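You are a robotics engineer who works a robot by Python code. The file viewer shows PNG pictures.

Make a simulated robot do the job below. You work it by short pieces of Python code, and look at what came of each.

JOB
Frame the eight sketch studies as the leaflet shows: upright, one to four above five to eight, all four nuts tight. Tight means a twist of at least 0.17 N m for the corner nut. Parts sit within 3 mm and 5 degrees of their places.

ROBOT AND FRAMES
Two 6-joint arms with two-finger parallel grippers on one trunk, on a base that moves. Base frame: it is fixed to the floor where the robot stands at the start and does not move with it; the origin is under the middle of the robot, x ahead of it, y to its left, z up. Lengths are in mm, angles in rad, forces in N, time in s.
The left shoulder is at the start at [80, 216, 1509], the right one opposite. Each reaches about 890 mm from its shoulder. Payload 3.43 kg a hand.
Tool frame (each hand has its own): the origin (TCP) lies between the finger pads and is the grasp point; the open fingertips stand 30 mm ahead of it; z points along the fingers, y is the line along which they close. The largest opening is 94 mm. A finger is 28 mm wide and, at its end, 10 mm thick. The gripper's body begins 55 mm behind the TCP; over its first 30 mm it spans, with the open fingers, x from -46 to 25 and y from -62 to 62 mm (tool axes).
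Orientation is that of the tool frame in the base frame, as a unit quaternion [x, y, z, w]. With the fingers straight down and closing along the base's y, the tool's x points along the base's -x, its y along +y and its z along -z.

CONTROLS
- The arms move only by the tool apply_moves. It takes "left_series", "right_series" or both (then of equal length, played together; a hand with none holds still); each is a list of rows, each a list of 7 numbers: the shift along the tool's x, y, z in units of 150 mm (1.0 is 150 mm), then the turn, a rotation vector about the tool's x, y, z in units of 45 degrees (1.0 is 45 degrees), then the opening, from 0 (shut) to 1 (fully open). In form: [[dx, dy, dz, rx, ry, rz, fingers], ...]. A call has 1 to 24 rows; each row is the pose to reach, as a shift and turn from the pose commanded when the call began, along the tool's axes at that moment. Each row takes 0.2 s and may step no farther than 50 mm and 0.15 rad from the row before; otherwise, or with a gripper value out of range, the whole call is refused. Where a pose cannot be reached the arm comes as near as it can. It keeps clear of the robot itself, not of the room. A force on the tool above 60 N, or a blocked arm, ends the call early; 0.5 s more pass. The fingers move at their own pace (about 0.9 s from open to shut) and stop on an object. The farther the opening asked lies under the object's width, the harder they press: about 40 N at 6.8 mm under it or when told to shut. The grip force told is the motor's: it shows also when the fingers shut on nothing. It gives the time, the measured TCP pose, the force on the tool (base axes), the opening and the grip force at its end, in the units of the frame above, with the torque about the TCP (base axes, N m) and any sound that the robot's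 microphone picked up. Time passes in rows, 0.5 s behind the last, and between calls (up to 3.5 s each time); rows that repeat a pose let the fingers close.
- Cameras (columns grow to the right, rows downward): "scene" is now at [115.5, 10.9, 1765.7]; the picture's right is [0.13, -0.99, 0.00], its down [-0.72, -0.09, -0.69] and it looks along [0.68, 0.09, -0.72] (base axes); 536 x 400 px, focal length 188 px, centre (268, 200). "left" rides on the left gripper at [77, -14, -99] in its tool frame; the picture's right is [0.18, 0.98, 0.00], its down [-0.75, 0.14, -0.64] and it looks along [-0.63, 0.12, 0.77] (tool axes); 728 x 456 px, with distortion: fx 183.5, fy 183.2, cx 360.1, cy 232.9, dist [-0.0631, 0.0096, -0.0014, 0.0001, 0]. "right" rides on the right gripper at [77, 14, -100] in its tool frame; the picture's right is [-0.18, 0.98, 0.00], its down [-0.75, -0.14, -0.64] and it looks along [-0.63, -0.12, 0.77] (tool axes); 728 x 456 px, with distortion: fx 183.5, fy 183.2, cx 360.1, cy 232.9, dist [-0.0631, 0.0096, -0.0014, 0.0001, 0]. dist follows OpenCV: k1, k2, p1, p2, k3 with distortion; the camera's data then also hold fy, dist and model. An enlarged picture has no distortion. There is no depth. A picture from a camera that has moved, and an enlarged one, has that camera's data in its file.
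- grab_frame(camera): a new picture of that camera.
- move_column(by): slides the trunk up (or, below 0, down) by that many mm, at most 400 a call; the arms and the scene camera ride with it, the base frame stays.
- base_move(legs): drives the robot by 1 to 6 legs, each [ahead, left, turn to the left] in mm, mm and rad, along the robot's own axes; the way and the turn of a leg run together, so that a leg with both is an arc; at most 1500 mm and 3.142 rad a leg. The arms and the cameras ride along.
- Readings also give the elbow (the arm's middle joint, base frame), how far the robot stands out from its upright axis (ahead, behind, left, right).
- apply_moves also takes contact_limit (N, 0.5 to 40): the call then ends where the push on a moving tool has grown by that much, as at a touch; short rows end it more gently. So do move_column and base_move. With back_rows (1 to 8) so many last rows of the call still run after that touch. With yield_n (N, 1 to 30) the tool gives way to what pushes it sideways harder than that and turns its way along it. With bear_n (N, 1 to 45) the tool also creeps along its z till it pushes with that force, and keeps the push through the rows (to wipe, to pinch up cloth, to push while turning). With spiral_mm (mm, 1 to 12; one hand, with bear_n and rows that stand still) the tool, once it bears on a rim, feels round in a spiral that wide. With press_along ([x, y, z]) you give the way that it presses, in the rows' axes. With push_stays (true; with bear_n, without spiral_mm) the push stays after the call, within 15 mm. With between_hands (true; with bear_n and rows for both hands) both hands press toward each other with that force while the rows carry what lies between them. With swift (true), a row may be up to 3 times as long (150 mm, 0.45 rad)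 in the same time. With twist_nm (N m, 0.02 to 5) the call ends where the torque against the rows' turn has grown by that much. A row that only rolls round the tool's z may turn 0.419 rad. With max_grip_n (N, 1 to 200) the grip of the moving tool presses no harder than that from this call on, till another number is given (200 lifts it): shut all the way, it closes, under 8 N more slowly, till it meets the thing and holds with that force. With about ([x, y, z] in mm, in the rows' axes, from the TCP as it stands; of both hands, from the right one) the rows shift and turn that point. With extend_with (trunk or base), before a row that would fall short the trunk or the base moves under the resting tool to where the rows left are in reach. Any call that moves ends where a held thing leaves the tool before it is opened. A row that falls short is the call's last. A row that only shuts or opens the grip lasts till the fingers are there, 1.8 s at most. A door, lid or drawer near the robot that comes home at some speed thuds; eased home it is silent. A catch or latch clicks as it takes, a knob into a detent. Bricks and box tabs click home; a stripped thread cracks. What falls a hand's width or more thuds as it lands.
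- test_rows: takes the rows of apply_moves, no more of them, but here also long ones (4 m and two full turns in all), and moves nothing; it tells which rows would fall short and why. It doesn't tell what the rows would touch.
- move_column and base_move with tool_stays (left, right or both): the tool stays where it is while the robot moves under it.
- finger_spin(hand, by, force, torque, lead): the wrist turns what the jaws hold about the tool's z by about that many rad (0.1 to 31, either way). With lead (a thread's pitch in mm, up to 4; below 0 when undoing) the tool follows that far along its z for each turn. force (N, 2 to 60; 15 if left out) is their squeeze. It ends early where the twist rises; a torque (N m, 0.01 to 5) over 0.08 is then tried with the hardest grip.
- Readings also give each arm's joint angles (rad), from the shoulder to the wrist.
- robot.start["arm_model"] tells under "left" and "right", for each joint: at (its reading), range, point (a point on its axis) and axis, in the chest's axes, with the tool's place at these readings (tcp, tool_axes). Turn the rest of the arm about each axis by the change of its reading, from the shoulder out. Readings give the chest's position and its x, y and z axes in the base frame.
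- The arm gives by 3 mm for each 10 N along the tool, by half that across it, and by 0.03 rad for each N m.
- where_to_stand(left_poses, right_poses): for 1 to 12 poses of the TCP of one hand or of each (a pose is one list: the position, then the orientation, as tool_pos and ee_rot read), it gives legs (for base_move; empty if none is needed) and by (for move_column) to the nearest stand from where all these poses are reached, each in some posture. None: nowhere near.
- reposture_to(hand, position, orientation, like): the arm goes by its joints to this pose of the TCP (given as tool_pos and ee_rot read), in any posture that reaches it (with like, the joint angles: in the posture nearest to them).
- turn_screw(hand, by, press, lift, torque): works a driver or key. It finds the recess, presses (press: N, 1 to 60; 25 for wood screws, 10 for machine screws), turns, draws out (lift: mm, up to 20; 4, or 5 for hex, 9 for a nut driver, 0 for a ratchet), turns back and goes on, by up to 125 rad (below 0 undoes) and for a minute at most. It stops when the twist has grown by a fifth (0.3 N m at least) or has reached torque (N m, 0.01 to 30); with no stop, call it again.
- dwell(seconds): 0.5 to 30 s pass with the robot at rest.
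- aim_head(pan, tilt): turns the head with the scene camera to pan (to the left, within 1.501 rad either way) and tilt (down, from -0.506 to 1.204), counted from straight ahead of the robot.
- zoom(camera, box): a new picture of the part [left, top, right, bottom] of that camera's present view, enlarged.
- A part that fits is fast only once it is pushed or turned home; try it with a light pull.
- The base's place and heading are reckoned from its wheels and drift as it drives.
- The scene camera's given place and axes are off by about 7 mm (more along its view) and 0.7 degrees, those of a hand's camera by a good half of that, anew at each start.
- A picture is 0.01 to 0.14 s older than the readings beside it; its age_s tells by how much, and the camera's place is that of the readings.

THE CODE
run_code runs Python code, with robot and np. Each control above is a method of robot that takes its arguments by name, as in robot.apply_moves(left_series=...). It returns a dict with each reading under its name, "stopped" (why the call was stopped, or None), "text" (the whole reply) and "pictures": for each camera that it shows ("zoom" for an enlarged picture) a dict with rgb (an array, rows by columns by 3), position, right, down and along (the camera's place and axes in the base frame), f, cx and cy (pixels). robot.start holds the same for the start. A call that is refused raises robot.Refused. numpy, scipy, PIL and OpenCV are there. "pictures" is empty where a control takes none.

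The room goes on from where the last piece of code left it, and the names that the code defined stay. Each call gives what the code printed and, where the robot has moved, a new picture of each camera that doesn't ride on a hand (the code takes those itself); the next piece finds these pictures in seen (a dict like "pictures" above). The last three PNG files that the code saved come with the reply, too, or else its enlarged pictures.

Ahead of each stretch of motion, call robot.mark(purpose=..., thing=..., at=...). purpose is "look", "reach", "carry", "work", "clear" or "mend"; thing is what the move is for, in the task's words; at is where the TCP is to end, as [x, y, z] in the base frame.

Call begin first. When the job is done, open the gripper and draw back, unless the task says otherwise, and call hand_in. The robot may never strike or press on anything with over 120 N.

Request:
begin()

```text
The code runs in /workdir/runs/start0.
time: 0.0
left_tool_pos: [504.2, 257.5, 1054.6]
left_ee_rot: [0.0, 1.0, 0.0, 0.0]
left_wrist_force: [-0.5, -0.4, 0.2]
left_ft_torque: [0.0, -0.03, 0.03]
left_finger_gap: 93.8
left_grip_force: 0.2
left_joint angles: [0.099, 0.236, 0.0, 1.754, 0.0, -1.99, -0.099]
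left_elbow: [198.2, 230.0, 1164.9]
right_tool_pos: [599.2, -277.3, 1054.7]
right_ee_rot: [0.001, 1.0, 0.0, 0.0]
right_wrist_force: [0.8, 0.4, -0.4]
right_ft_torque: [0.01, -0.02, -0.02]
right_finger_gap: 94.1
right_grip_force: 0.0
right_joint angles: [0.115, 0.503, 0.0, 1.346, 0.0, -1.848, -0.115]
right_elbow: [284.6, -241.0, 1207.2]
trunk travel left (down, up): [-840.0, 0.0]
robot x, y, heading: [2.2, -3.4, 0.003]
stands out: [645.0, 332.0, 320.0, 338.0]
chest position: [1.6, 0.5, 1508.2]
chest axes: [[1.0, 0.0, -0.0003], [0.0, 1.0, 0.0], [0.0003, 0.0, 1.0]]
head pan, tilt: [0.127, 0.81]
at 0 s; pictures: scene
```

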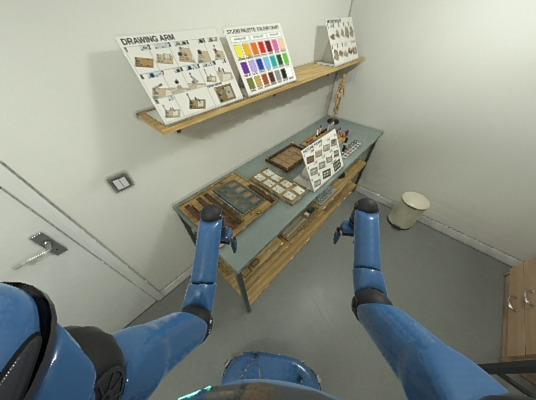

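```python
print(robot.start.keys())
print(robot.start.get('arm_model'))
from PIL import Image
def sv(p,name):
    Image.fromarray(np.asarray(p['rgb']).astype(np.uint8)).save(name)
def Z(cam,box,name=None):
    r=robot.zoom(camera=cam,box=box)
    p=r['pictures']['zoom']
    if name: sv(p,name)
    return p
p=Z('scene',[170,110,390,270],'a.png'); print({k:v for k,v in p.items() if k!='rgb'},p['rgb'].shape)
p=Z('scene',[285,120,375,195],'b.png')
p=Z('scene',[110,15,270,135],'c.png')
```

```text
dict_keys(['stopped', 'text', 'time', 'left_tool_pos', 'left_ee_rot', 'left_wrist_force', 'left_ft_torque', 'left_finger_gap', 'left_grip_force', 'left_joint angles', 'left_elbow', 'right_tool_pos', 'right_ee_rot', 'right_wrist_force', 'right_ft_torque', 'right_finger_gap', 'right_grip_force', 'right_joint angles', 'right_elbow', 'trunk travel left (down, up)', 'robot x, y, heading', 'stands out', 'chest position', 'chest axes', 'head pan, tilt', 'pictures', 'arm_model'])
{'left': {'at': [0.09913, 0.23544, 0.0, 1.75371, 0.0, -1.98915, -0.09913], 'range': [[-1.8675, 1.8675], [-1.15192, 2.16421], [0.0, 0.0], [0.03491, 2.56563], [-2.86234, 2.86234], [-2.00713, 2.00713], [-3.00197, 3.00197]], 'point': [[79.6, 215.6, 102.1], [79.6, 215.6, 0.2], [104.9, 218.1, -105.5], [199.6, 227.6, -343.6], [307.0, 238.2, -336.1], [503.3, 257.8, -248.3], [503.3, 257.8, -318.3]], 'axis': [[-0.0003, 0.0, 1.0], [0.099, -0.9951, 0.0], [0.0, 0.0, 0.0], [0.099, -0.9951, 0.0], [-0.9092, -0.0905, -0.4065], [0.099, -0.9951, 0.0], [-0.0003, 0.0, 1.0]], 'slides': [False, False, False, False, False, False, False], 'tcp': [503.4, 257.8, -453.3], 'tool_axes': [[-1.0, -0.0001, -0.0003], [-0.0001, 1.0, 0.0], [0.0003, 0.0, -1.0]]}, 'right': {'at': [0.11589, 0.50196, 0.0, 1.346, -0.00017, -1.84795, -0.11589], 'range': [[-1.8675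, 1.8675], [-1.15192, 2.16421], [0.0, 0.0], [0.03491, 2.56563], [-2.86234, 2.86234], [-2.00713, 2.00713], [-3.00197, 3.00197]], 'point': [[79.6, -215.6, 102.1], [79.6, -215.6, 0.2], [131.6, -221.7, -95.1], [285.1, -239.6, -299.6], [392.3, -252.0, -307.4], [598.6, -276.1, -248.3], [598.6, -276.1, -318.3]], 'axis': [[0.0003, 0.0, -1.0], [-0.1157, -0.9933, 0.0], [0.0, 0.0, 0.0], [-0.1157, -0.9933, 0.0], [0.9553, -0.1113, 0.2739], [-0.1157, -0.9933, 0.0001], [0.0003, -0.0001, -1.0]], 'slides': [False, False, False, False, False, False, False], 'tcp': [598.6, -276.1, -453.3], 'tool_axes': [[-1.0, 0.0001, -0.0003], [0.0001, 1.0, -0.0001], [0.0003, -0.0001, -1.0]]}}
{'position': array([ 115.5,   10.9, 1765.7]), 'right': array([ 0.1276, -0.9918,  0.    ]), 'down': array([-0.7185, -0.0924, -0.6894]), 'along': array([ 0.6837,  0.088 , -0.7244]), 'f': 459.0, 'cx': 238.8, 'cy': 224.4, 'age_s': 0.045} (400, 536, 3)
at 0 s; pictures: a.png, b.png, c.png
```

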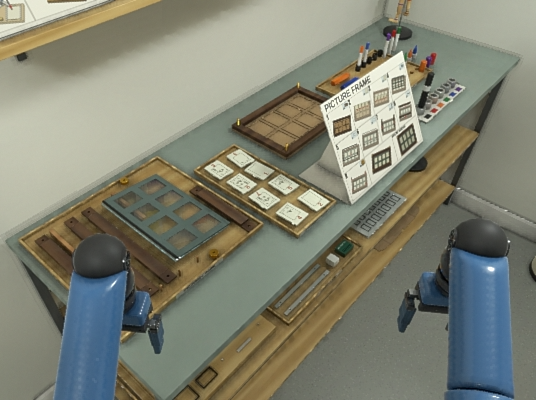

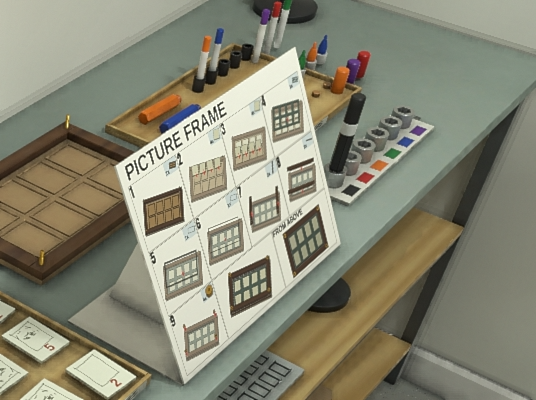

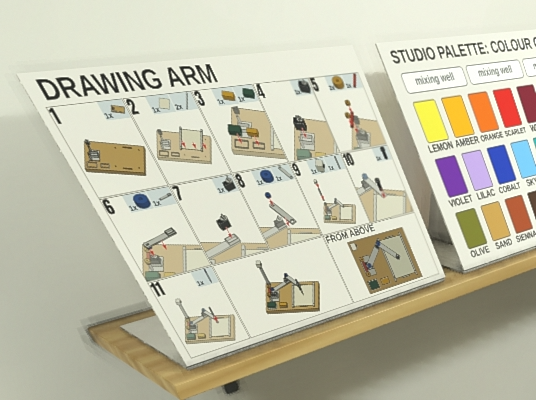

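```python
p=Z('scene',[285,125,365,195],'a.png');print(p['rgb'].shape,p['f'])
p=Z('scene',[235,135,325,205],'b.png')
p=Z('scene',[170,165,280,245],'c.png')
```

```text
(400, 536, 3) 1076.5
at 0 s; pictures: a.png, b.png, c.png
```

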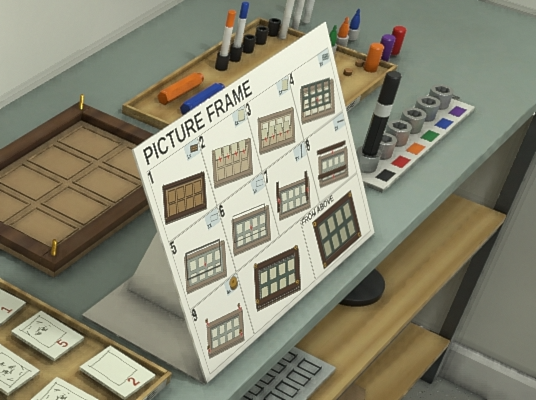

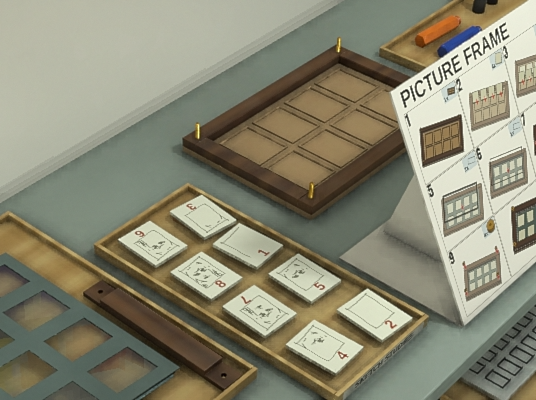

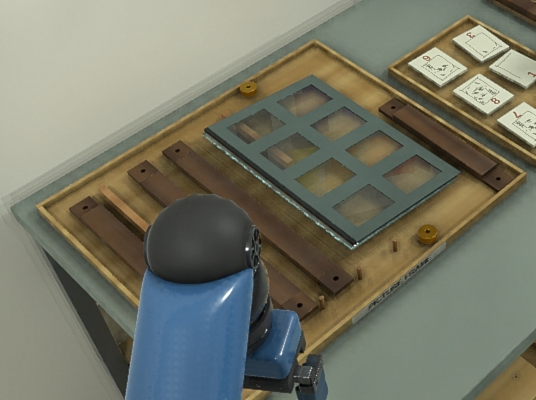

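```python
import cv2
from scipy.spatial.transform import Rotation as R
np.set_printoptions(precision=3,suppress=True,linewidth=150)
def ray(p,u,v):
    if 'dist' in p and p.get('dist') is not None and np.any(np.array(p['dist'])!=0):
        K=np.array([[p['f'],0,p['cx']],[0,p.get('fy',p['f']),p['cy']],[0,0,1]])
        x,y=cv2.undistortPointsIter(np.array([[[u,v]]],float),K,np.array(p['dist'],float),None,None,(3,100,1e-9))[0,0]
    else:
        x=(u-p['cx'])/p['f'];y=(v-p['cy'])/p.get('fy',p['f'])
    d=np.array(p['right'])*x+np.array(p['down'])*y+np.array(p['along'])
    return np.array(p['position'],float),d/np.linalg.norm(d)
def onz(p,u,v,z):
    o,d=ray(p,u,v);return o+d*(z-o[2])/d[2]
def proj(p,P):
    q=np.array(P,float)-np.array(p['position'])
    x=q@np.array(p['right']);y=q@np.array(p['down']);z=q@np.array(p['along'])
    return np.array([p['cx']+p['f']*x/z,p['cy']+p.get('fy',p['f'])*y/z])
s0=robot.start['pictures']['scene']
p1=Z('scene',[200,240,300,320],'a.png')
p2=Z('scene',[160,180,260,260],'b.png')
p3=Z('scene',[320,100,420,200],'c.png')
```

```text
at 0 s; pictures: a.png, b.png, c.png
```

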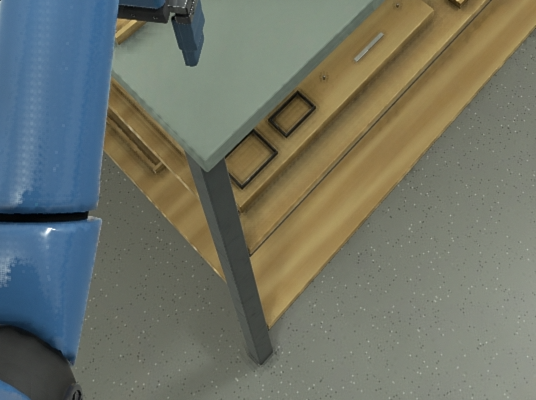

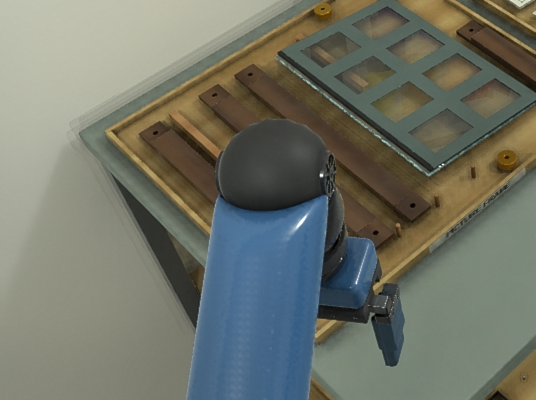

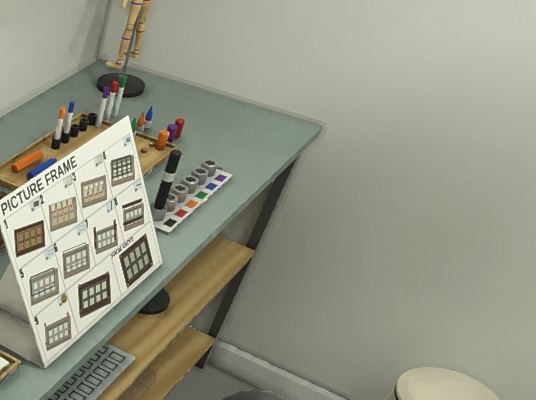

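```python
foot=onz(p1,260,364,0);print(foot)
for z in (700,750,800,850,900):
    a=onz(p1,207,163,z);b=onz(p2,78,133,z);c=onz(p3,323,124,z)
    print(z,a,b,c,np.linalg.norm(a-b),np.linalg.norm(a-c),np.degrees(np.arctan2(*(c-a)[[1,0]])),np.degrees(np.arctan2(*(b-a)[[1,0]])))
```

```text
[488.44  221.851   0.   ]
700 [531.344 238.433 700.   ] [960.455 851.144 700.   ] [ 2431.022 -1090.263   700.   ] 748.0313518732006 2318.2342981294596 -34.97018635790611 54.99464137934583
750 [511.834 227.758 750.   ] [920.812 811.722 750.   ] [ 2322.384 -1038.599   750.   ] 712.935576707901 2209.4684963968207 -34.9701863579061 54.994641379345836
800 [492.324 217.082 800.   ] [881.169 772.3   800.   ] [2213.745 -986.936  800.   ] 677.839801542601 2100.702694664182 -34.9701863579061 54.994641379345836
850 [472.813 206.407 850.   ] [841.525 732.878 850.   ] [2105.107 -935.272  850.   ] 642.7440263773012 1991.9368929315438 -34.9701863579061 54.99464137934583
900 [453.303 195.732 900.   ] [801.882 693.456 900.   ] [1996.468 -883.608  900.   ] 607.6482512120014 1883.1710911989048 -34.97018635790611 54.99464137934583
at 0 s; pictures: none, as the robot has not moved
```

```python
th=np.radians(55);nb=np.array([np.cos(th),np.sin(th),0]);ub=np.array([np.sin(th),-np.cos(th),0]);O=np.array([472.8,206.4,0])
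def B(P): q=P-O;return np.array([q@ub,q@nb,P[2]])
pb=Z('scene',[235,135,325,205]);pc=Z('scene',[170,165,280,245]);pa=Z('scene',[285,125,365,195])
for n,p,u,v,z in [('stud',pb,198,138,870),('stud',pb,338,53,870),('stud',pb,311,198,870),('cardtray',pb,96,250,860),('cardtray',pb,189,185,860),('cardtray',pb,429,318,860),('cardtray',pb,335,397,860),
 ('tray',pc,38,208,860),('tray',pc,316,41,860),('tray',pc,526,175,860),('mat',pc,204,130,865),('mat',pc,311,75,865),('mat',pc,460,173,865),('mat',pc,355,243,865),('leaf',pa,206,383,850),('leaf',pa,374,236,850),('leafback',pa,84,315,850)]:
    print(n,B(onz(p,u,v,z)))
print(B(np.zeros(3)))
p=Z('scene',[0,200,536,400],'a.png')
```

```text
stud [792.88 524.44 870.  ]
stud [1118.162  518.307  870.   ]
stud [791.533 315.69  870.   ]
cardtray [527.165 461.627 860.   ]
cardtray [711.35  466.995 860.   ]
cardtray [711.463  68.959 860.   ]
cardtray [530.601  74.469 860.   ]
tray [ 22.968 603.815 860.   ]
tray [501.854 602.416 860.   ]
tray [501.915 167.238 860.   ]
mat [257.354 559.878 865.   ]
mat [438.748 539.715 865.   ]
mat [440.647 232.995 865.   ]
mat [261.519 247.467 865.   ]
leaf [737.817  35.098 850.   ]
leaf [1153.177   23.496  850.   ]
leafback [739.487 222.866 850.   ]
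[-268.909 -440.26     0.   ]
at 0 s; pictures: a.png
```

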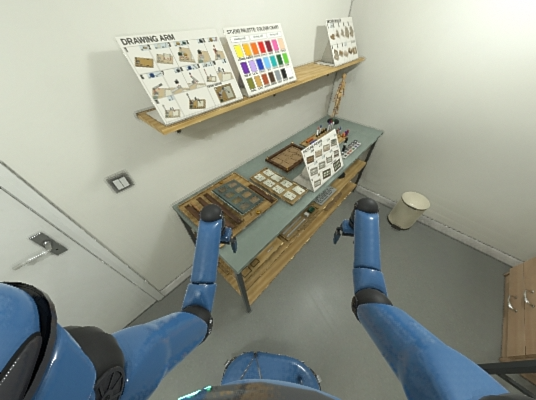

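```python
p4=Z('scene',[200,320,340,400],'a.png')
p5=Z('scene',[120,85,220,160],'b.png')
def W(u,n,z): return O+ub*u+nb*n+np.array([0,0,z])
def qdown(yaw): # tool x points opposite to heading yaw
    return (R.from_euler('z',yaw)*R.from_quat([0,1,0,0])).as_quat()
for hand in ('left_poses','right_poses'):
    for pts in ([(793,524),(1118,518),(791,316),(1118,312)],[(620,100),(620,420),(850,470),(1060,470)],[(100,500),(350,400),(100,250)]):
        r=robot.where_to_stand(**{hand:[list(W(u,n,880))+list(qdown(th)) for u,n in pts]})
        print(hand,pts,r['text'])
```

```text
left_poses [(793, 524), (1118, 518), (791, 316), (1118, 312)] legs: None
by: None
left_poses [(620, 100), (620, 420), (850, 470), (1060, 470)] legs: None
by: None
left_poses [(100, 500), (350, 400), (100, 250)] legs: [[300.0, 525.0, 0.0], [0.0, 0.0, -1.047]]
by: -100.0
right_poses [(793, 524), (1118, 518), (791, 316), (1118, 312)] legs: None
by: None
right_poses [(620, 100), (620, 420), (850, 470), (1060, 470)] legs: None
by: None
right_poses [(100, 500), (350, 400), (100, 250)] legs: [[375.0, 600.0, 0.0]]
by: -100.0
at 0 s; pictures: scene, a.png, b.png
```

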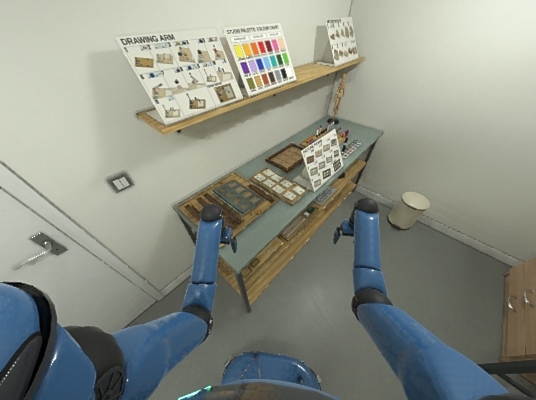

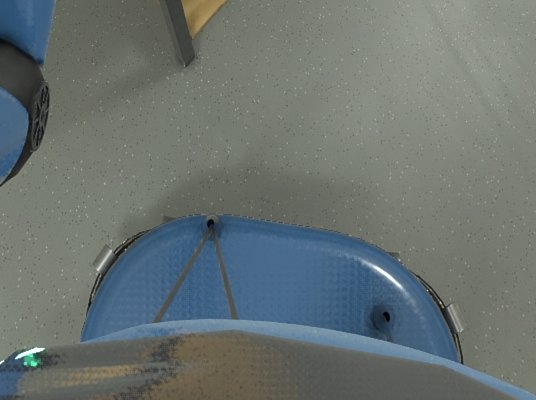

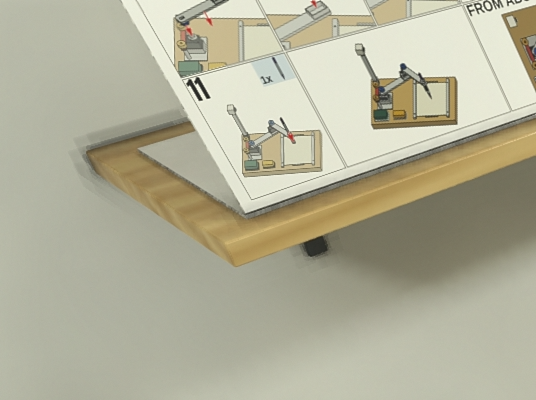

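```python
def onn(p,u,v,n):
    o,d=ray(p,u,v);t=(n-(o-O)@nb)/(d@nb);return o+d*t
def onu(p,u,v,uu):
    o,d=ray(p,u,v);t=(uu-(o-O)@ub)/(d@ub);return o+d*t
a=B(onn(p5,86,150,650));print('shelf back',a)
print('shelf front',B(onz(p5,222,240,a[2])), B(onu(p5,236,266,B(onz(p5,222,240,a[2]))[0])))
print('leaf top',B(onu(pa,134,149,738)),B(onu(pa,325,22,1153)))
for z in (100,200,300,400):
    print(z,onz(p4,211,214,z),onz(p4,97,262,z),onz(p4,462,318,z),onz(p4,395,254,z))
# lower shelves' front edge
for z in (150,200,250): print(B(onz(p1,270,327,z)))
print(B(onz(s0,410,225,0)),B(onz(s0,505,355,0)), B(onz(s0,160,300,0)))
```

```text
shelf back [  58.344  650.    1424.035]
shelf front [  58.343  411.225 1424.035] [  58.343  405.027 1406.101]
leaf top [ 738.     183.818 1113.964] [1153.     175.594 1115.215]
100 [242.456 117.114 100.   ] [152.548 302.871 100.   ] [ 161.732 -323.913  100.   ] [ 229.541 -212.542  100.   ]
200 [234.835 110.738 200.   ] [150.324 285.343 200.   ] [ 158.957 -303.813  200.   ] [ 222.695 -199.128  200.   ]
300 [227.213 104.361 300.   ] [148.1   267.814 300.   ] [ 156.181 -283.712  300.   ] [ 215.848 -185.714  300.   ]
400 [219.591  97.985 400.   ] [145.876 250.286 400.   ] [ 153.406 -263.612  400.   ] [ 209.002 -172.299  400.   ]
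[ 33.419  13.874 150.   ]
[ 26.797   2.147 200.   ]
[ 20.176  -9.581 250.   ]
[1866.884 -706.311    0.   ] [ 1071.796 -1550.385     0.   ] [-440.812  653.686    0.   ]
at 0 s; pictures: none, as the robot has not moved
```

```python
def G(cam,name=None):
    r=robot.grab_frame(camera=cam);p=r['pictures'][cam]
    if name: sv(p,name)
    return p
l0=G('left','a.png');r0=G('right','b.png')
print({k:v for k,v in l0.items() if k!='rgb'})
```

```text
{'position': array([ 426.1,  243.2, 1154.2]), 'right': array([-0.184,  0.983,  0.001]), 'down': array([0.754, 0.141, 0.641]), 'along': array([ 0.63 ,  0.119, -0.767]), 'f': 183.5, 'cx': 360.1, 'cy': 232.9, 'fy': 183.2, 'dist': array([-0.063,  0.01 , -0.001,  0.   ,  0.   ]), 'model': 'radial', 'age_s': 0.049}
at 0 s; pictures: a.png, b.png
```

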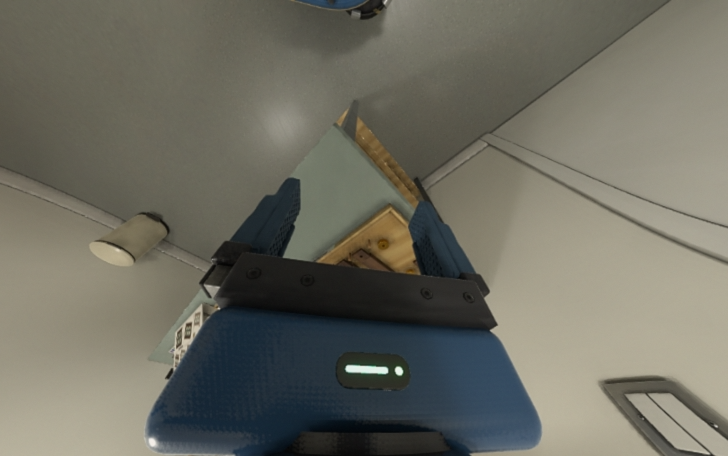

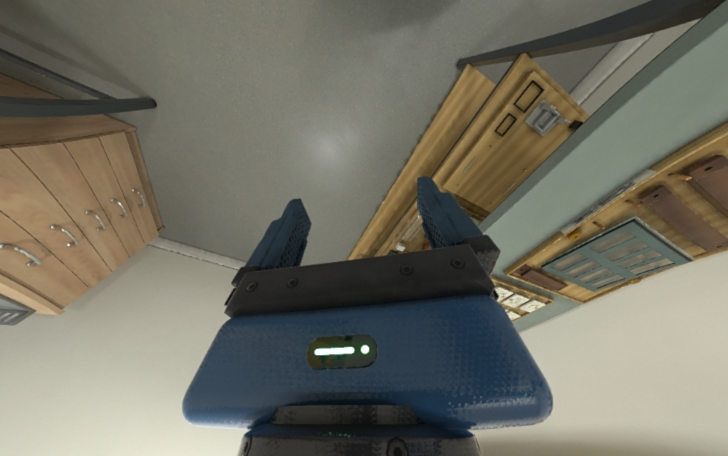

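```python
l1=Z('left',[290,90,450,290],'a.png')
r1=Z('right',[490,130,728,330],'b.png')
print(l1['rgb'].shape,{k:v for k,v in l1.items() if k!='rgb'})
def tri(*obs):
    A=np.zeros((3,3));b=np.zeros(3);rs=[]
    for p,u,v in obs:
        o,d=ray(p,u,v);M=np.eye(3)-np.outer(d,d);A+=M;b+=M@o;rs.append((o,M))
    P=np.linalg.solve(A,b)
    return P,[round(float(np.linalg.norm(M@(P-o))),1) for o,M in rs]
```

```text
(453, 728, 3) {'position': array([ 426.1,  243.2, 1154.2]), 'right': array([-0.184,  0.983,  0.001]), 'down': array([0.754, 0.141, 0.641]), 'along': array([ 0.63 ,  0.119, -0.767]), 'f': 398.6, 'cx': 340.9, 'cy': 326.0, 'age_s': 0.049}
at 0 s; pictures: a.png, b.png
```

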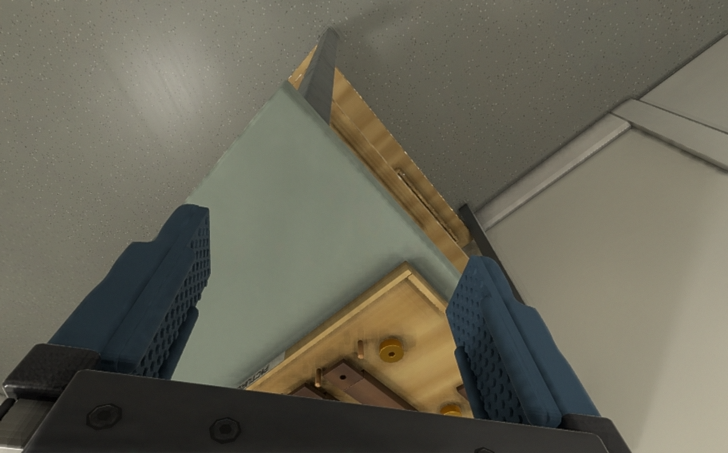

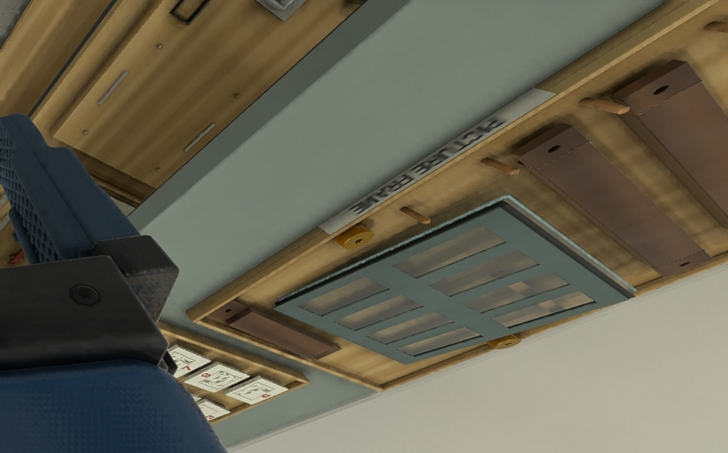

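```python
P,e=tri((l1,287,80),(p1,207,163));print(P,B(P),e)
P,e=tri((l1,331,28),(p1,260,364));print(P,B(P),e)
P,e=tri((r1,186,317),(pc,526,175));print(P,B(P),e)
P,e=tri((r1,381,390),(pc,316,41));print(P,B(P),e)
P,e=tri((r1,277,302),(pc,460,173));print(P,B(P),e)
P,e=tri((r1,633,297),(pc,204,130));print(P,B(P),e)
P,e=tri((r1,555,149),(pc,335,278));print(P,B(P),e)
P,e=tri((r1,356,239),(pc,428,231));print(P,B(P),e)
r=robot.zoom(camera='right',box=[300,330,420,420])
```

```text
[481.661 213.223 823.095] [  3.345  10.672 823.095] [1.9, 1.9]
[496.57  230.074 -48.333] [  5.892  33.026 -48.333] [3.2, 3.2]
[990.804  55.888 849.113] [510.654 173.822 849.113] [0.4, 0.4]
[1234.514  412.772  857.756] [505.589 605.952 857.756] [1.6, 1.6]
[968.78  145.969 859.561] [440.945 234.98  859.561] [2.9, 2.9]
[999.549 512.148 874.899] [256.118 552.585 874.899] [3.4, 3.4]
[774.282 271.614 864.474] [209.555 226.343 864.474] [1.8, 1.8]
[861.986 171.011 863.213] [339.101 194.239 863.213] [0.1, 0.1]
at 0 s; pictures: 028_zoom.png
```

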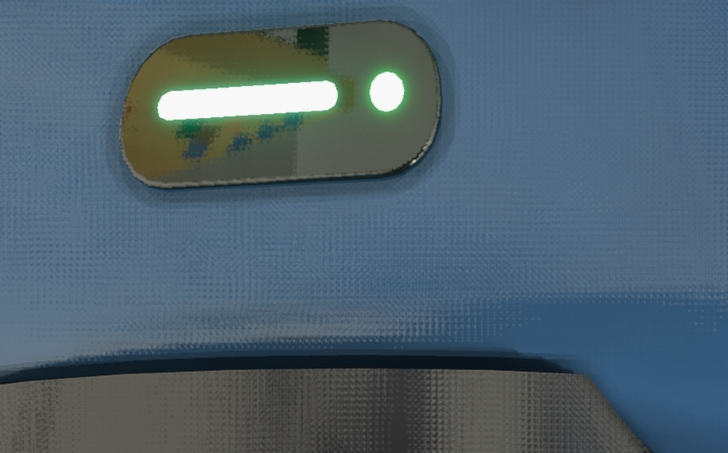

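```python
for uv in [(155,103),(135,128),(160,235),(0,105)]:
    P=onz(r0,*uv,0);print(uv,P,B(P))
def leg_to(cur,tgt):
    # cur,tgt: (x,y,heading); constant-twist leg
    dx,dy=tgt[0]-cur[0],tgt[1]-cur[1];c,s=np.cos(cur[2]),np.sin(cur[2])
    a,l=c*dx+s*dy,-s*dx+c*dy;t=tgt[2]-cur[2]
    if abs(t)<1e-6: return [a,l,0.0]
    V=np.array([[np.sin(t)/t,-(1-np.cos(t))/t],[(1-np.cos(t))/t,np.sin(t)/t]])
    v=np.linalg.solve(V,[a,l]);return [float(v[0]),float(v[1]),float(t)]
def sim_leg(cur,leg,f):
    a,l,t=np.array(leg)*f
    V=np.eye(2) if abs(t)<1e-6 else np.array([[np.sin(t)/t,-(1-np.cos(t))/t],[(1-np.cos(t))/t,np.sin(t)/t]])
    d=V@[a,l];c,s=np.cos(cur[2]),np.sin(cur[2])
    return np.array([cur[0]+c*d[0]-s*d[1],cur[1]+s*d[0]+c*d[1],cur[2]+t])
cur=np.array([2.2,-3.4,0.003]);T=W(620,-600,0);tgt=np.array([T[0],T[1],th])
leg=leg_to(cur,tgt);print(leg,tgt)
for f in np.linspace(0,1,11):
    q=sim_leg(cur,leg,f);Rz=R.from_euler('z',q[2]).as_matrix();c=np.array([q[0],q[1],0])
    print(B(c)[:2].round(),'Rhand',B(c+Rz@[645,-277,0])[:2].round(),'Lhand',B(c+Rz@[550,257,0])[:2].round(),'rearR',B(c+Rz@[-332,-300,0])[:2].round(),'rearL',B(c+Rz@[-332,300,0])[:2].round(),'frontL',B(c+Rz@[230,300,0])[:2].round())
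r2=Z('right',[0,0,260,330],'a.png')
p=Z('scene',[420,240,536,400],'b.png')
```

```text
(155, 103) [  357.122 -1373.508     0.   ] [  811.44  -1360.535     0.   ]
(135, 128) [  431.389 -1604.736     0.   ] [ 1004.902 -1507.348     0.   ]
(160, 235) [ 1169.835 -2202.561     0.   ] [ 1952.701 -1573.502     0.   ]
(0, 105) [  222.263 -2207.838     0.   ] [ 1179.522 -2121.33      0.   ]
[277.5619765754001, -892.257941374465, 0.9569310885968813] [ 636.528 -640.709    0.96 ]
[-265. -442.] Rhand [ 422. -297.] Lhand [36. 85.] rearR [-364. -878.] rearL [-709. -388.] frontL [-250.  -64.]
[-188. -495.] Rhand [ 481. -285.] Lhand [61. 58.] rearR [-245. -939.] rearL [-636. -484.] frontL [-209. -118.]
[-107. -541.] Rhand [ 540. -268.] Lhand [89. 34.] rearR [-121. -988.] rearL [-553. -572.] frontL [-164. -167.]
[ -22. -579.] Rhand [ 596. -245.] Lhand [118.  12.] rearR [    7. -1025.] rearL [-463. -653.] frontL [-114. -212.]
[  67. -608.] Rhand [ 650. -217.] Lhand [150.  -7.] rearR [  139. -1050.] rearL [-365. -724.] frontL [ -60. -252.]
[ 158. -629.] Rhand [ 701. -184.] Lhand [183. -22.] rearR [  272. -1062.] rearL [-261. -785.] frontL [  -2. -287.]
[ 251. -641.] Rhand [ 749. -146.] Lhand [218. -35.] rearR [  405. -1061.] rearL [-152. -837.] frontL [  58. -315.]
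[ 344. -644.] Rhand [ 792. -104.] Lhand [253. -44.] rearR [  538. -1047.] rearL [ -38. -877.] frontL [ 122. -338.]
[ 437. -638.] Rhand [832. -58.] Lhand [290. -49.] rearR [  669. -1021.] rearL [  80. -907.] frontL [ 187. -355.]
[ 530. -623.] Rhand [867.  -8.] Lhand [326. -51.] rearR [ 796. -983.] rearL [ 199. -925.] frontL [ 253. -366.]
[ 620. -600.] Rhand [897.  45.] Lhand [363. -50.] rearR [ 920. -932.] rearL [ 320. -932.] frontL [ 320. -370.]
at 0 s; pictures: a.png, b.png
```

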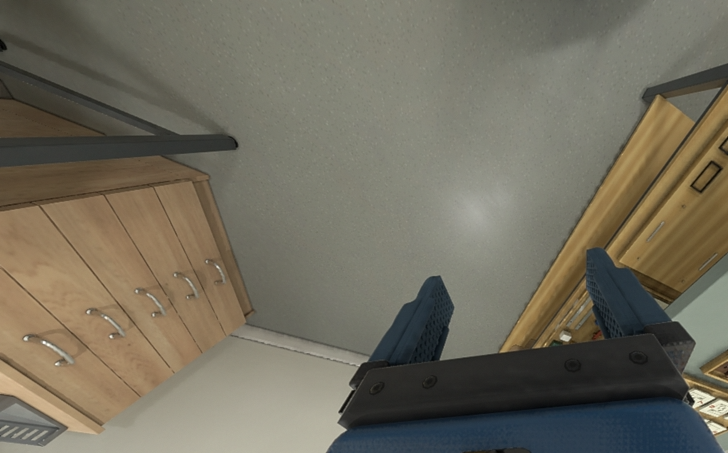

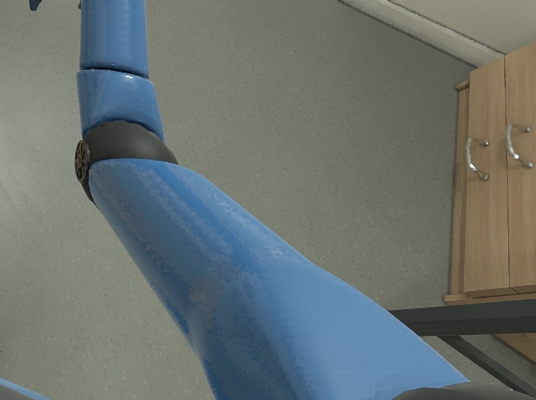

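```python
T=W(620,-580,0);tgt=np.array([T[0],T[1],th]);leg=leg_to(cur,tgt)
robot.mark(purpose='reach',thing='the workbench with the sketch studies',at=[float(x) for x in W(897,20,1055)])
r=robot.base_move(legs=[leg]);print(r['text'])
last=r
```

```text
time: 4.7
left_tool_pos: [735.7, -63.6, 1054.6]
left_ee_rot: [-0.46, 0.888, 0.001, -0.001]
left_wrist_force: [0.2, -0.1, 0.0]
left_ft_torque: [0.02, 0.03, 0.02]
left_finger_gap: 93.8
left_grip_force: 0.1
left_joint angles: [0.099, 0.236, 0.0, 1.754, 0.0, -1.99, -0.099]
left_elbow: [583.0, -328.2, 1164.3]
right_tool_pos: [1227.1, -293.7, 1053.7]
right_ee_rot: [-0.46, 0.888, 0.0, -0.001]
right_wrist_force: [0.2, -0.3, -0.2]
right_ft_torque: [0.01, -0.02, -0.03]
right_finger_gap: 94.1
right_grip_force: 0.1
right_joint angles: [0.115, 0.503, 0.0, 1.344, 0.0, -1.847, -0.115]
right_elbow: [1010.5, -530.2, 1207.2]
trunk travel left (down, up): [-840.0, 0.0]
robot x, y, heading: [657.4, -623.0, 0.954]
stands out: [646.0, 395.0, 352.0, 347.0]
chest position: [657.1, -624.2, 1508.8]
chest axes: [[0.5767, 0.8169, -0.0007], [-0.8169, 0.5767, 0.0014], [0.0016, -0.0003, 1.0]]
head pan, tilt: [0.127, 0.81]
cut short: leg 1
at 5 s; pictures: scene
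```

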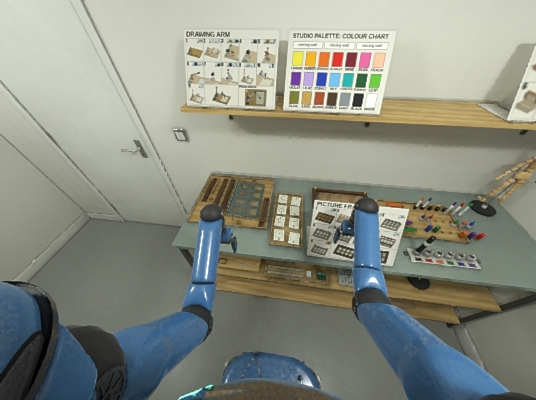

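```python
print(r['stopped'])
s1=seen['scene']
q1=Z('scene',[300,195,410,270],'a.png')
q2=Z('scene',[245,188,335,252],'b.png')
q3=Z('scene',[185,170,280,235],'c.png')
```

```text
None
at 5 s; pictures: a.png, b.png, c.png
```

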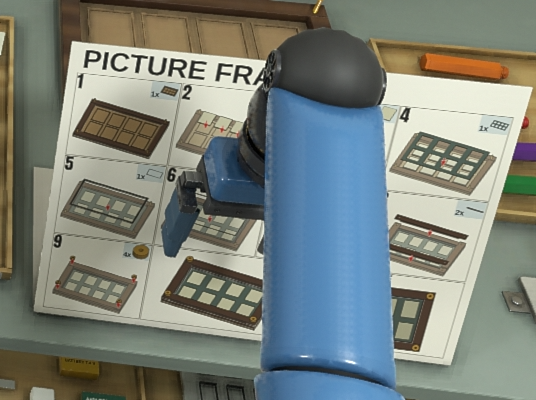

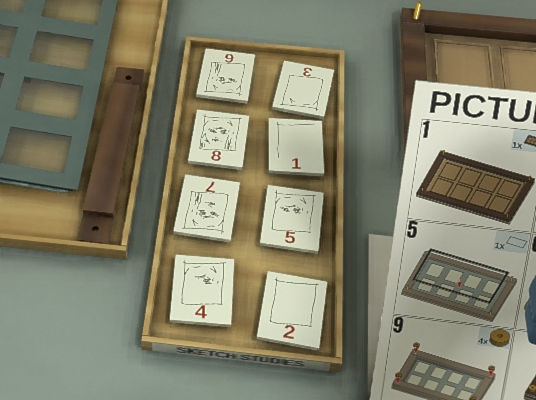

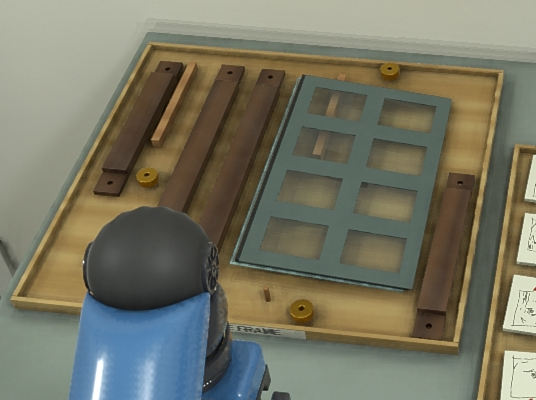

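```python
l2=G('left','a.png');r2=G('right','b.png')
q4=Z('scene',[215,175,280,230],'c.png')
```

```text
at 5 s; pictures: a.png, b.png, c.png
```

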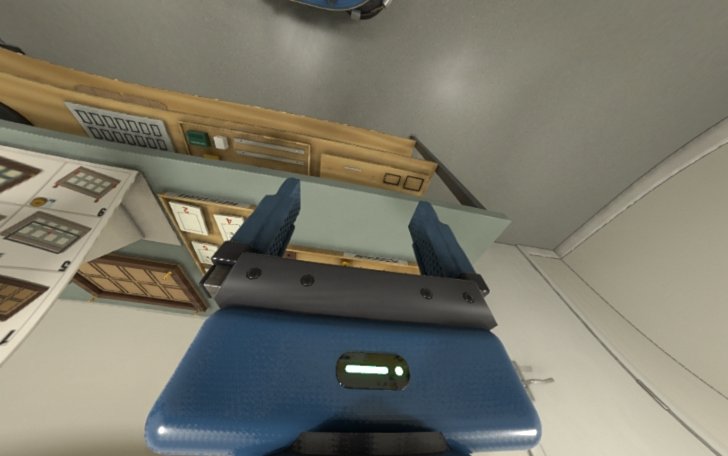

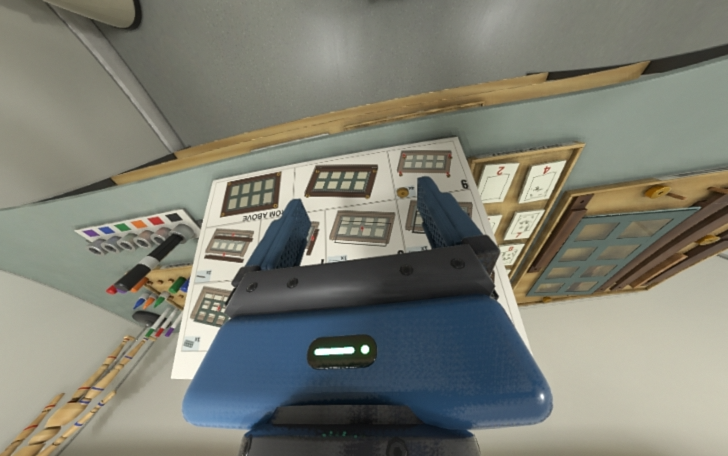

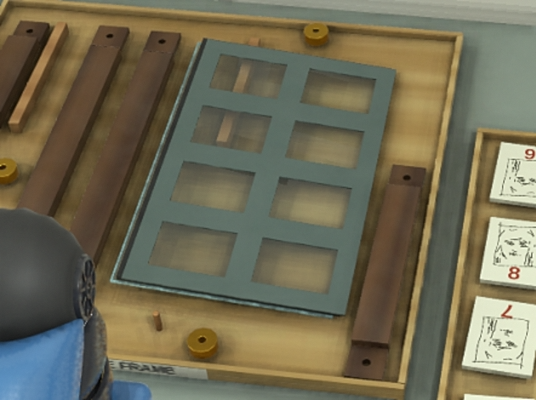

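```python
def Zr(cam,box,name):
    p=Z(cam,box);Image.fromarray(np.asarray(p['rgb'])[::-1,::-1].astype(np.uint8)).save(name);return p
z1=Zr('right',[310,185,440,265],'a.png')
z2=Zr('right',[200,150,390,230],'b.png')
z3=Zr('right',[170,215,330,335],'c.png')
```

```text
at 5 s; pictures: a.png, b.png, c.png
```

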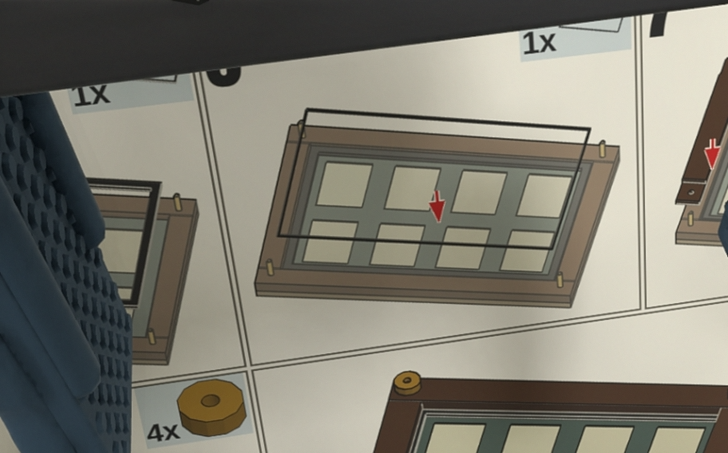

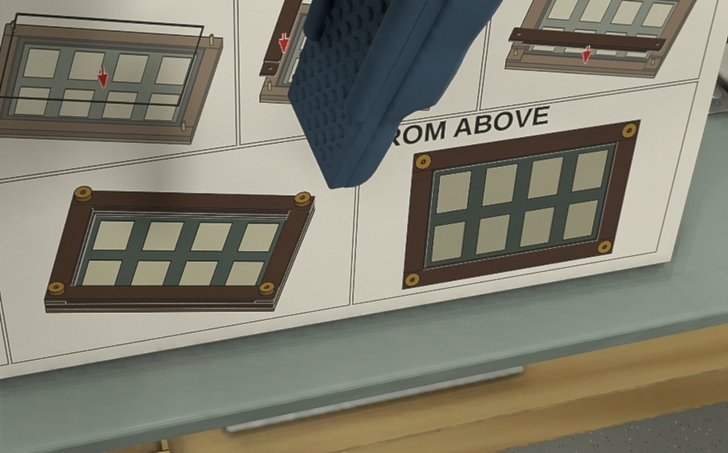

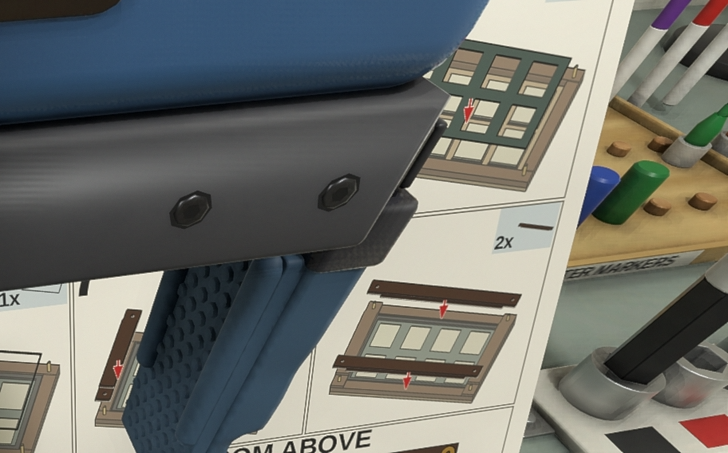

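```python
z4=Zr('right',[520,170,728,310],'a.png')
z5=Zr('left',[60,235,220,325],'b.png')
z6=Zr('left',[0,150,160,300],'c.png')
```

```text
at 5 s; pictures: a.png, b.png, c.png
```

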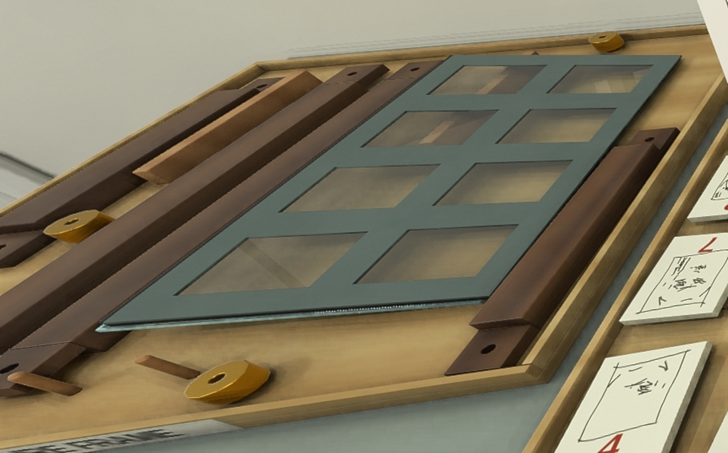

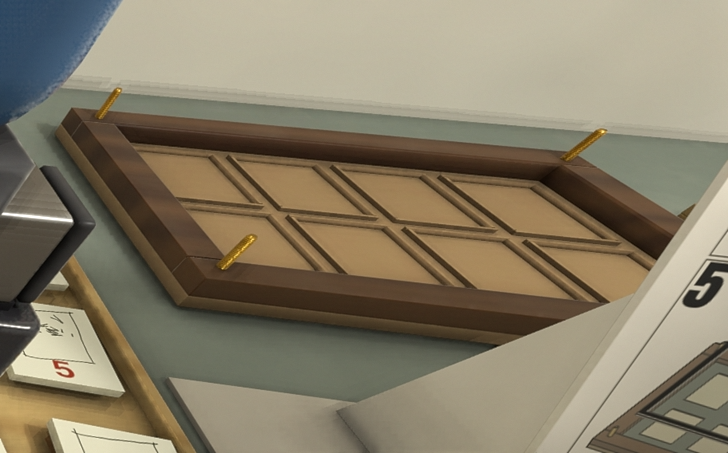

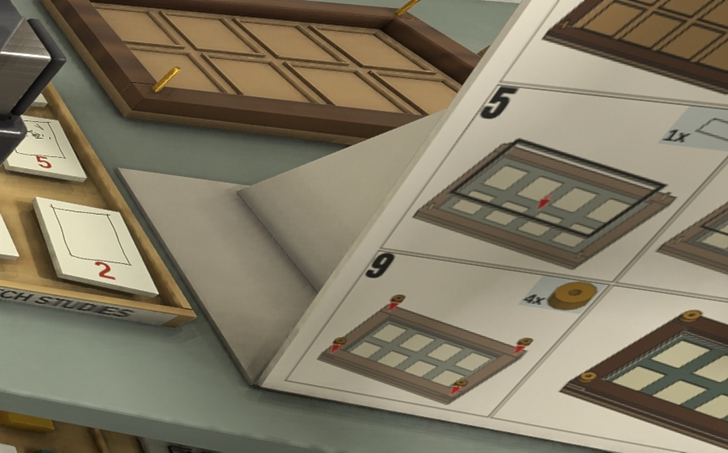

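```python
def Zs(cam,box,name,flip=False,crop=None,s=2):
    p=Z(cam,box);a=np.asarray(p['rgb']).astype(np.uint8)
    if flip:a=a[::-1,::-1]
    im=Image.fromarray(a)
    if crop: im=im.crop(crop)
    im=im.resize((int(im.width*s),int(im.height*s)),Image.LANCZOS);im.save(name);return p
z=Zs('scene',[305,215,350,250],'a.png',s=2)
z=Zs('left',[0,190,100,260],'b.png',flip=True,s=1.6)
z=Zs('scene',[215,195,275,228],'c.png',s=2)
```

```text
at 5 s; pictures: a.png, b.png, c.png
```

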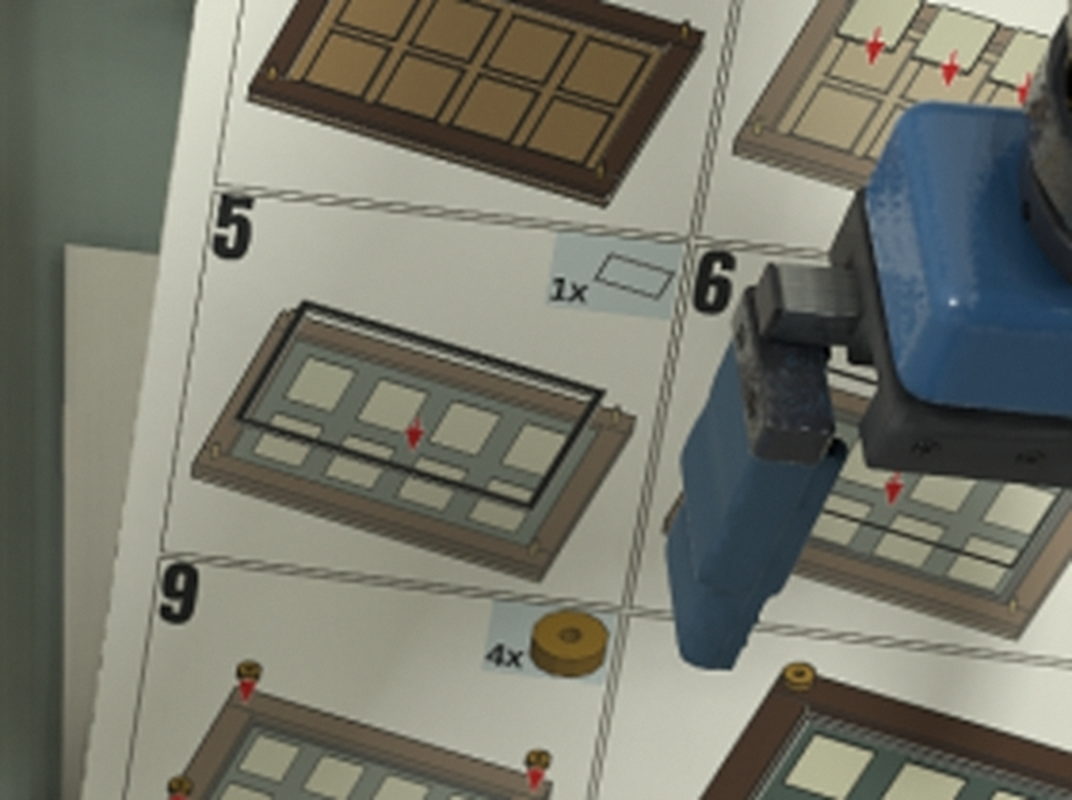

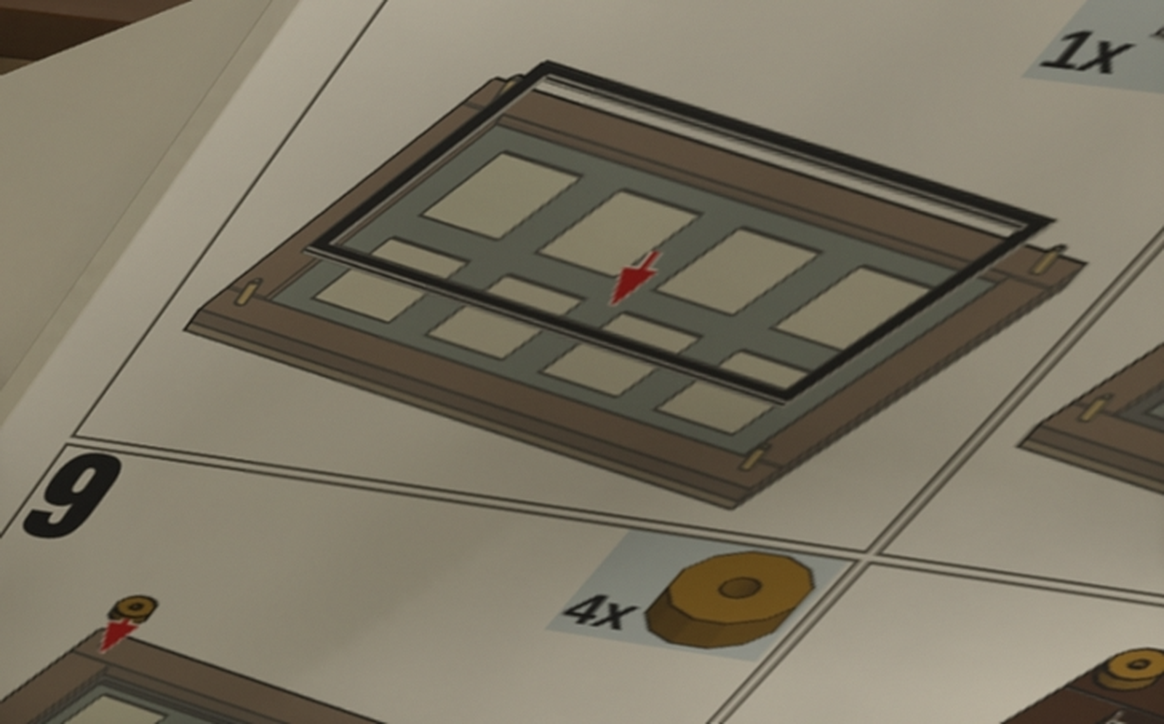

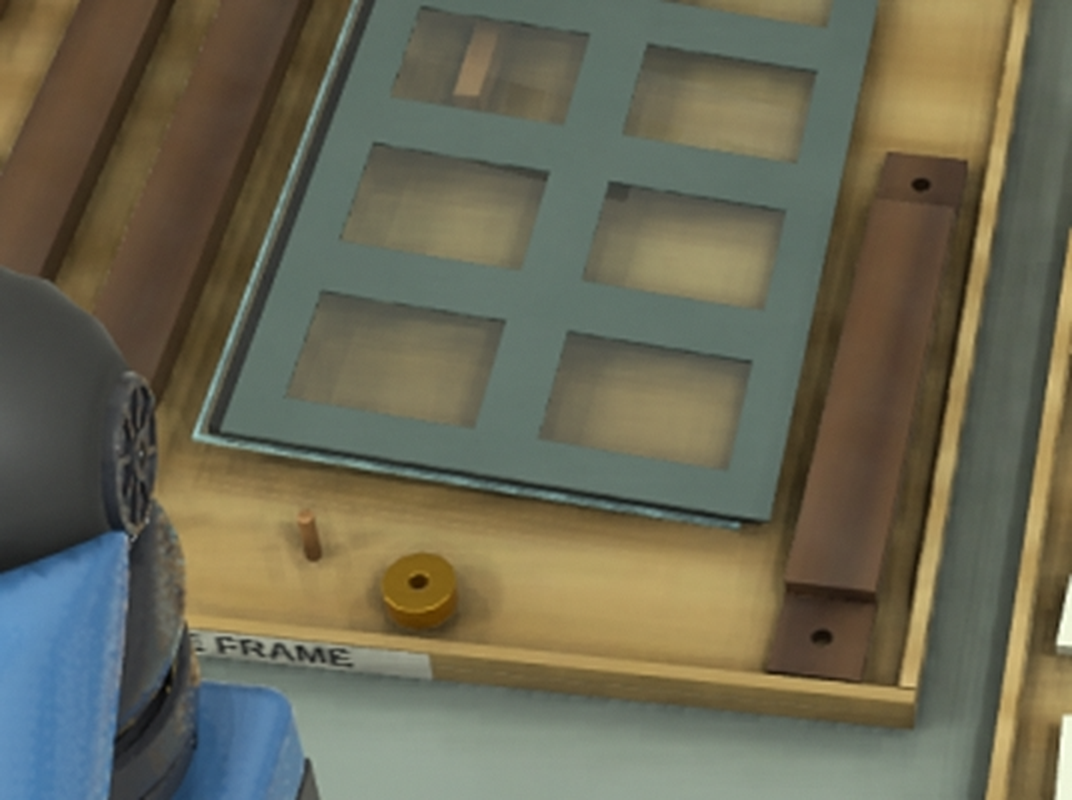

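```python
def show(n,*obs):
    P,e=tri(*obs);print(n,B(P).round(1),e);return P
show('leaf TL',(q1,72,42),(pa,134,149))
show('leaf TR',(q1,531,87),(pa,325,22))
show('leaf TR',(q1,531,87),(r2,171,378))
show('leaf BL',(q1,33,311),(pa,206,383))
show('leaf BL',(q1,33,311),(z6,727-260,452-385))
show('leaf BR',(q1,449,366),(pa,374,236))
show('stud FL',(q2,418,3),(z5,727-120,452-89))
show('stud FL',(pb,198,124),(z5,727-120,452-89))
show('stud FR',(pb,339,38),(z5,727-604,452-131))
show('stud NL',(pb,313,184),(z5,727-253,452-236))
show('stud NLb',(pb,311,198),(z5,727-223,452-267))
show('card2 NL',(q2,257,340),(z6,727-78,452-283))
show('card2 NR',(q2,320,347),(z6,727-160,452-293))
show('card2 FL',(q2,266,272),(z6,727-33,452-197))
show('card2 FR',(q2,327,278),(z6,727-110,452-207))
show('mat NL',(q3,238,261),(z4,727-103,452-324))
show('mat NR',(q3,413,288),(z4,727-489,452-298))
show('mat FR',(q3,451,98),(z4,727-682,452-55))
show('mat FL',(q3,305,78),(z4,727-452,452-55))
show('tray NR',(q3,460,343),(z4,727-549,452-371))
show('tray FL',(q3,148,43),(z4,727-258,452-62))
show('nut N',(q3,301,308),(z4,727-218,452-378))
show('nut F',(q3,390,68),(z4,727-603,452-39))
show('nut L',(q3,147,175),(z4,727-72,452-221))
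show('railS hole',(q3,429,325),(z4,727-488,452-349))
show('railS hole2',(q3,460,182),(z4,727-649,452-139))
show('railL hole2',(q3,230,73),(z4,727-352,452-73))
```

```text
leaf TL [ 765.   200.2 1095. ] [0.3, 0.3]
leaf TR [1202.5  196.2 1091.7] [0.8, 0.8]
leaf TR [1189.6  181.3 1107.5] [0.6, 0.6]
leaf BL [763.2  46.  824.6] [0.2, 0.2]
leaf BL [759.5  32.8 848.1] [0.3, 0.3]
leaf BR [1203.    39.2  816.6] [1.4, 1.4]
stud FL [819.7 522.  892.8] [3.3, 3.3]
stud FL [828.4 546.2 875.7] [10.9, 10.9]
stud FR [1156.   531.4  880.5] [12.4, 12.4]
stud NL [815.  322.4 883.8] [9.2, 9.2]
stud NLb [818.2 325.4 857.6] [9.9, 9.9]
card2 NL [658.1  75.1 871.5] [1.8, 1.8]
card2 NR [715.2  81.1 863.7] [0.6, 0.6]
card2 FL [663.1 156.2 863.7] [0.3, 0.3]
card2 FR [721.3 159.8 859.4] [0.0, 0.0]
mat NL [277.3 239.2 876. ] [1.1, 1.1]
mat NR [468.5 236.8 858.5] [0.9, 0.9]
mat FR [467.7 550.5 856.5] [0.6, 0.6]
mat FL [281.3 544.7 877.9] [2.7, 2.7]
tray NR [527.4 176.6 849.8] [2.1, 2.1]
tray FL [ 44.1 616.2 855.2] [3.2, 3.2]
nut N [356.  194.6 863.2] [0.9, 0.9]
nut F [381.1 590.1 863.2] [0.6, 0.6]
nut L [129.5 365.6 863.2] [2.1, 2.1]
railS hole [493.  191.7 858.4] [0.0, 0.0]
railS hole2 [498.4 401.7 858.3] [0.1, 0.1]
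railL hole2 [176.5 557.1 864.1] [2.0, 2.0]
at 5 s; pictures: none, as the robot has not moved
```

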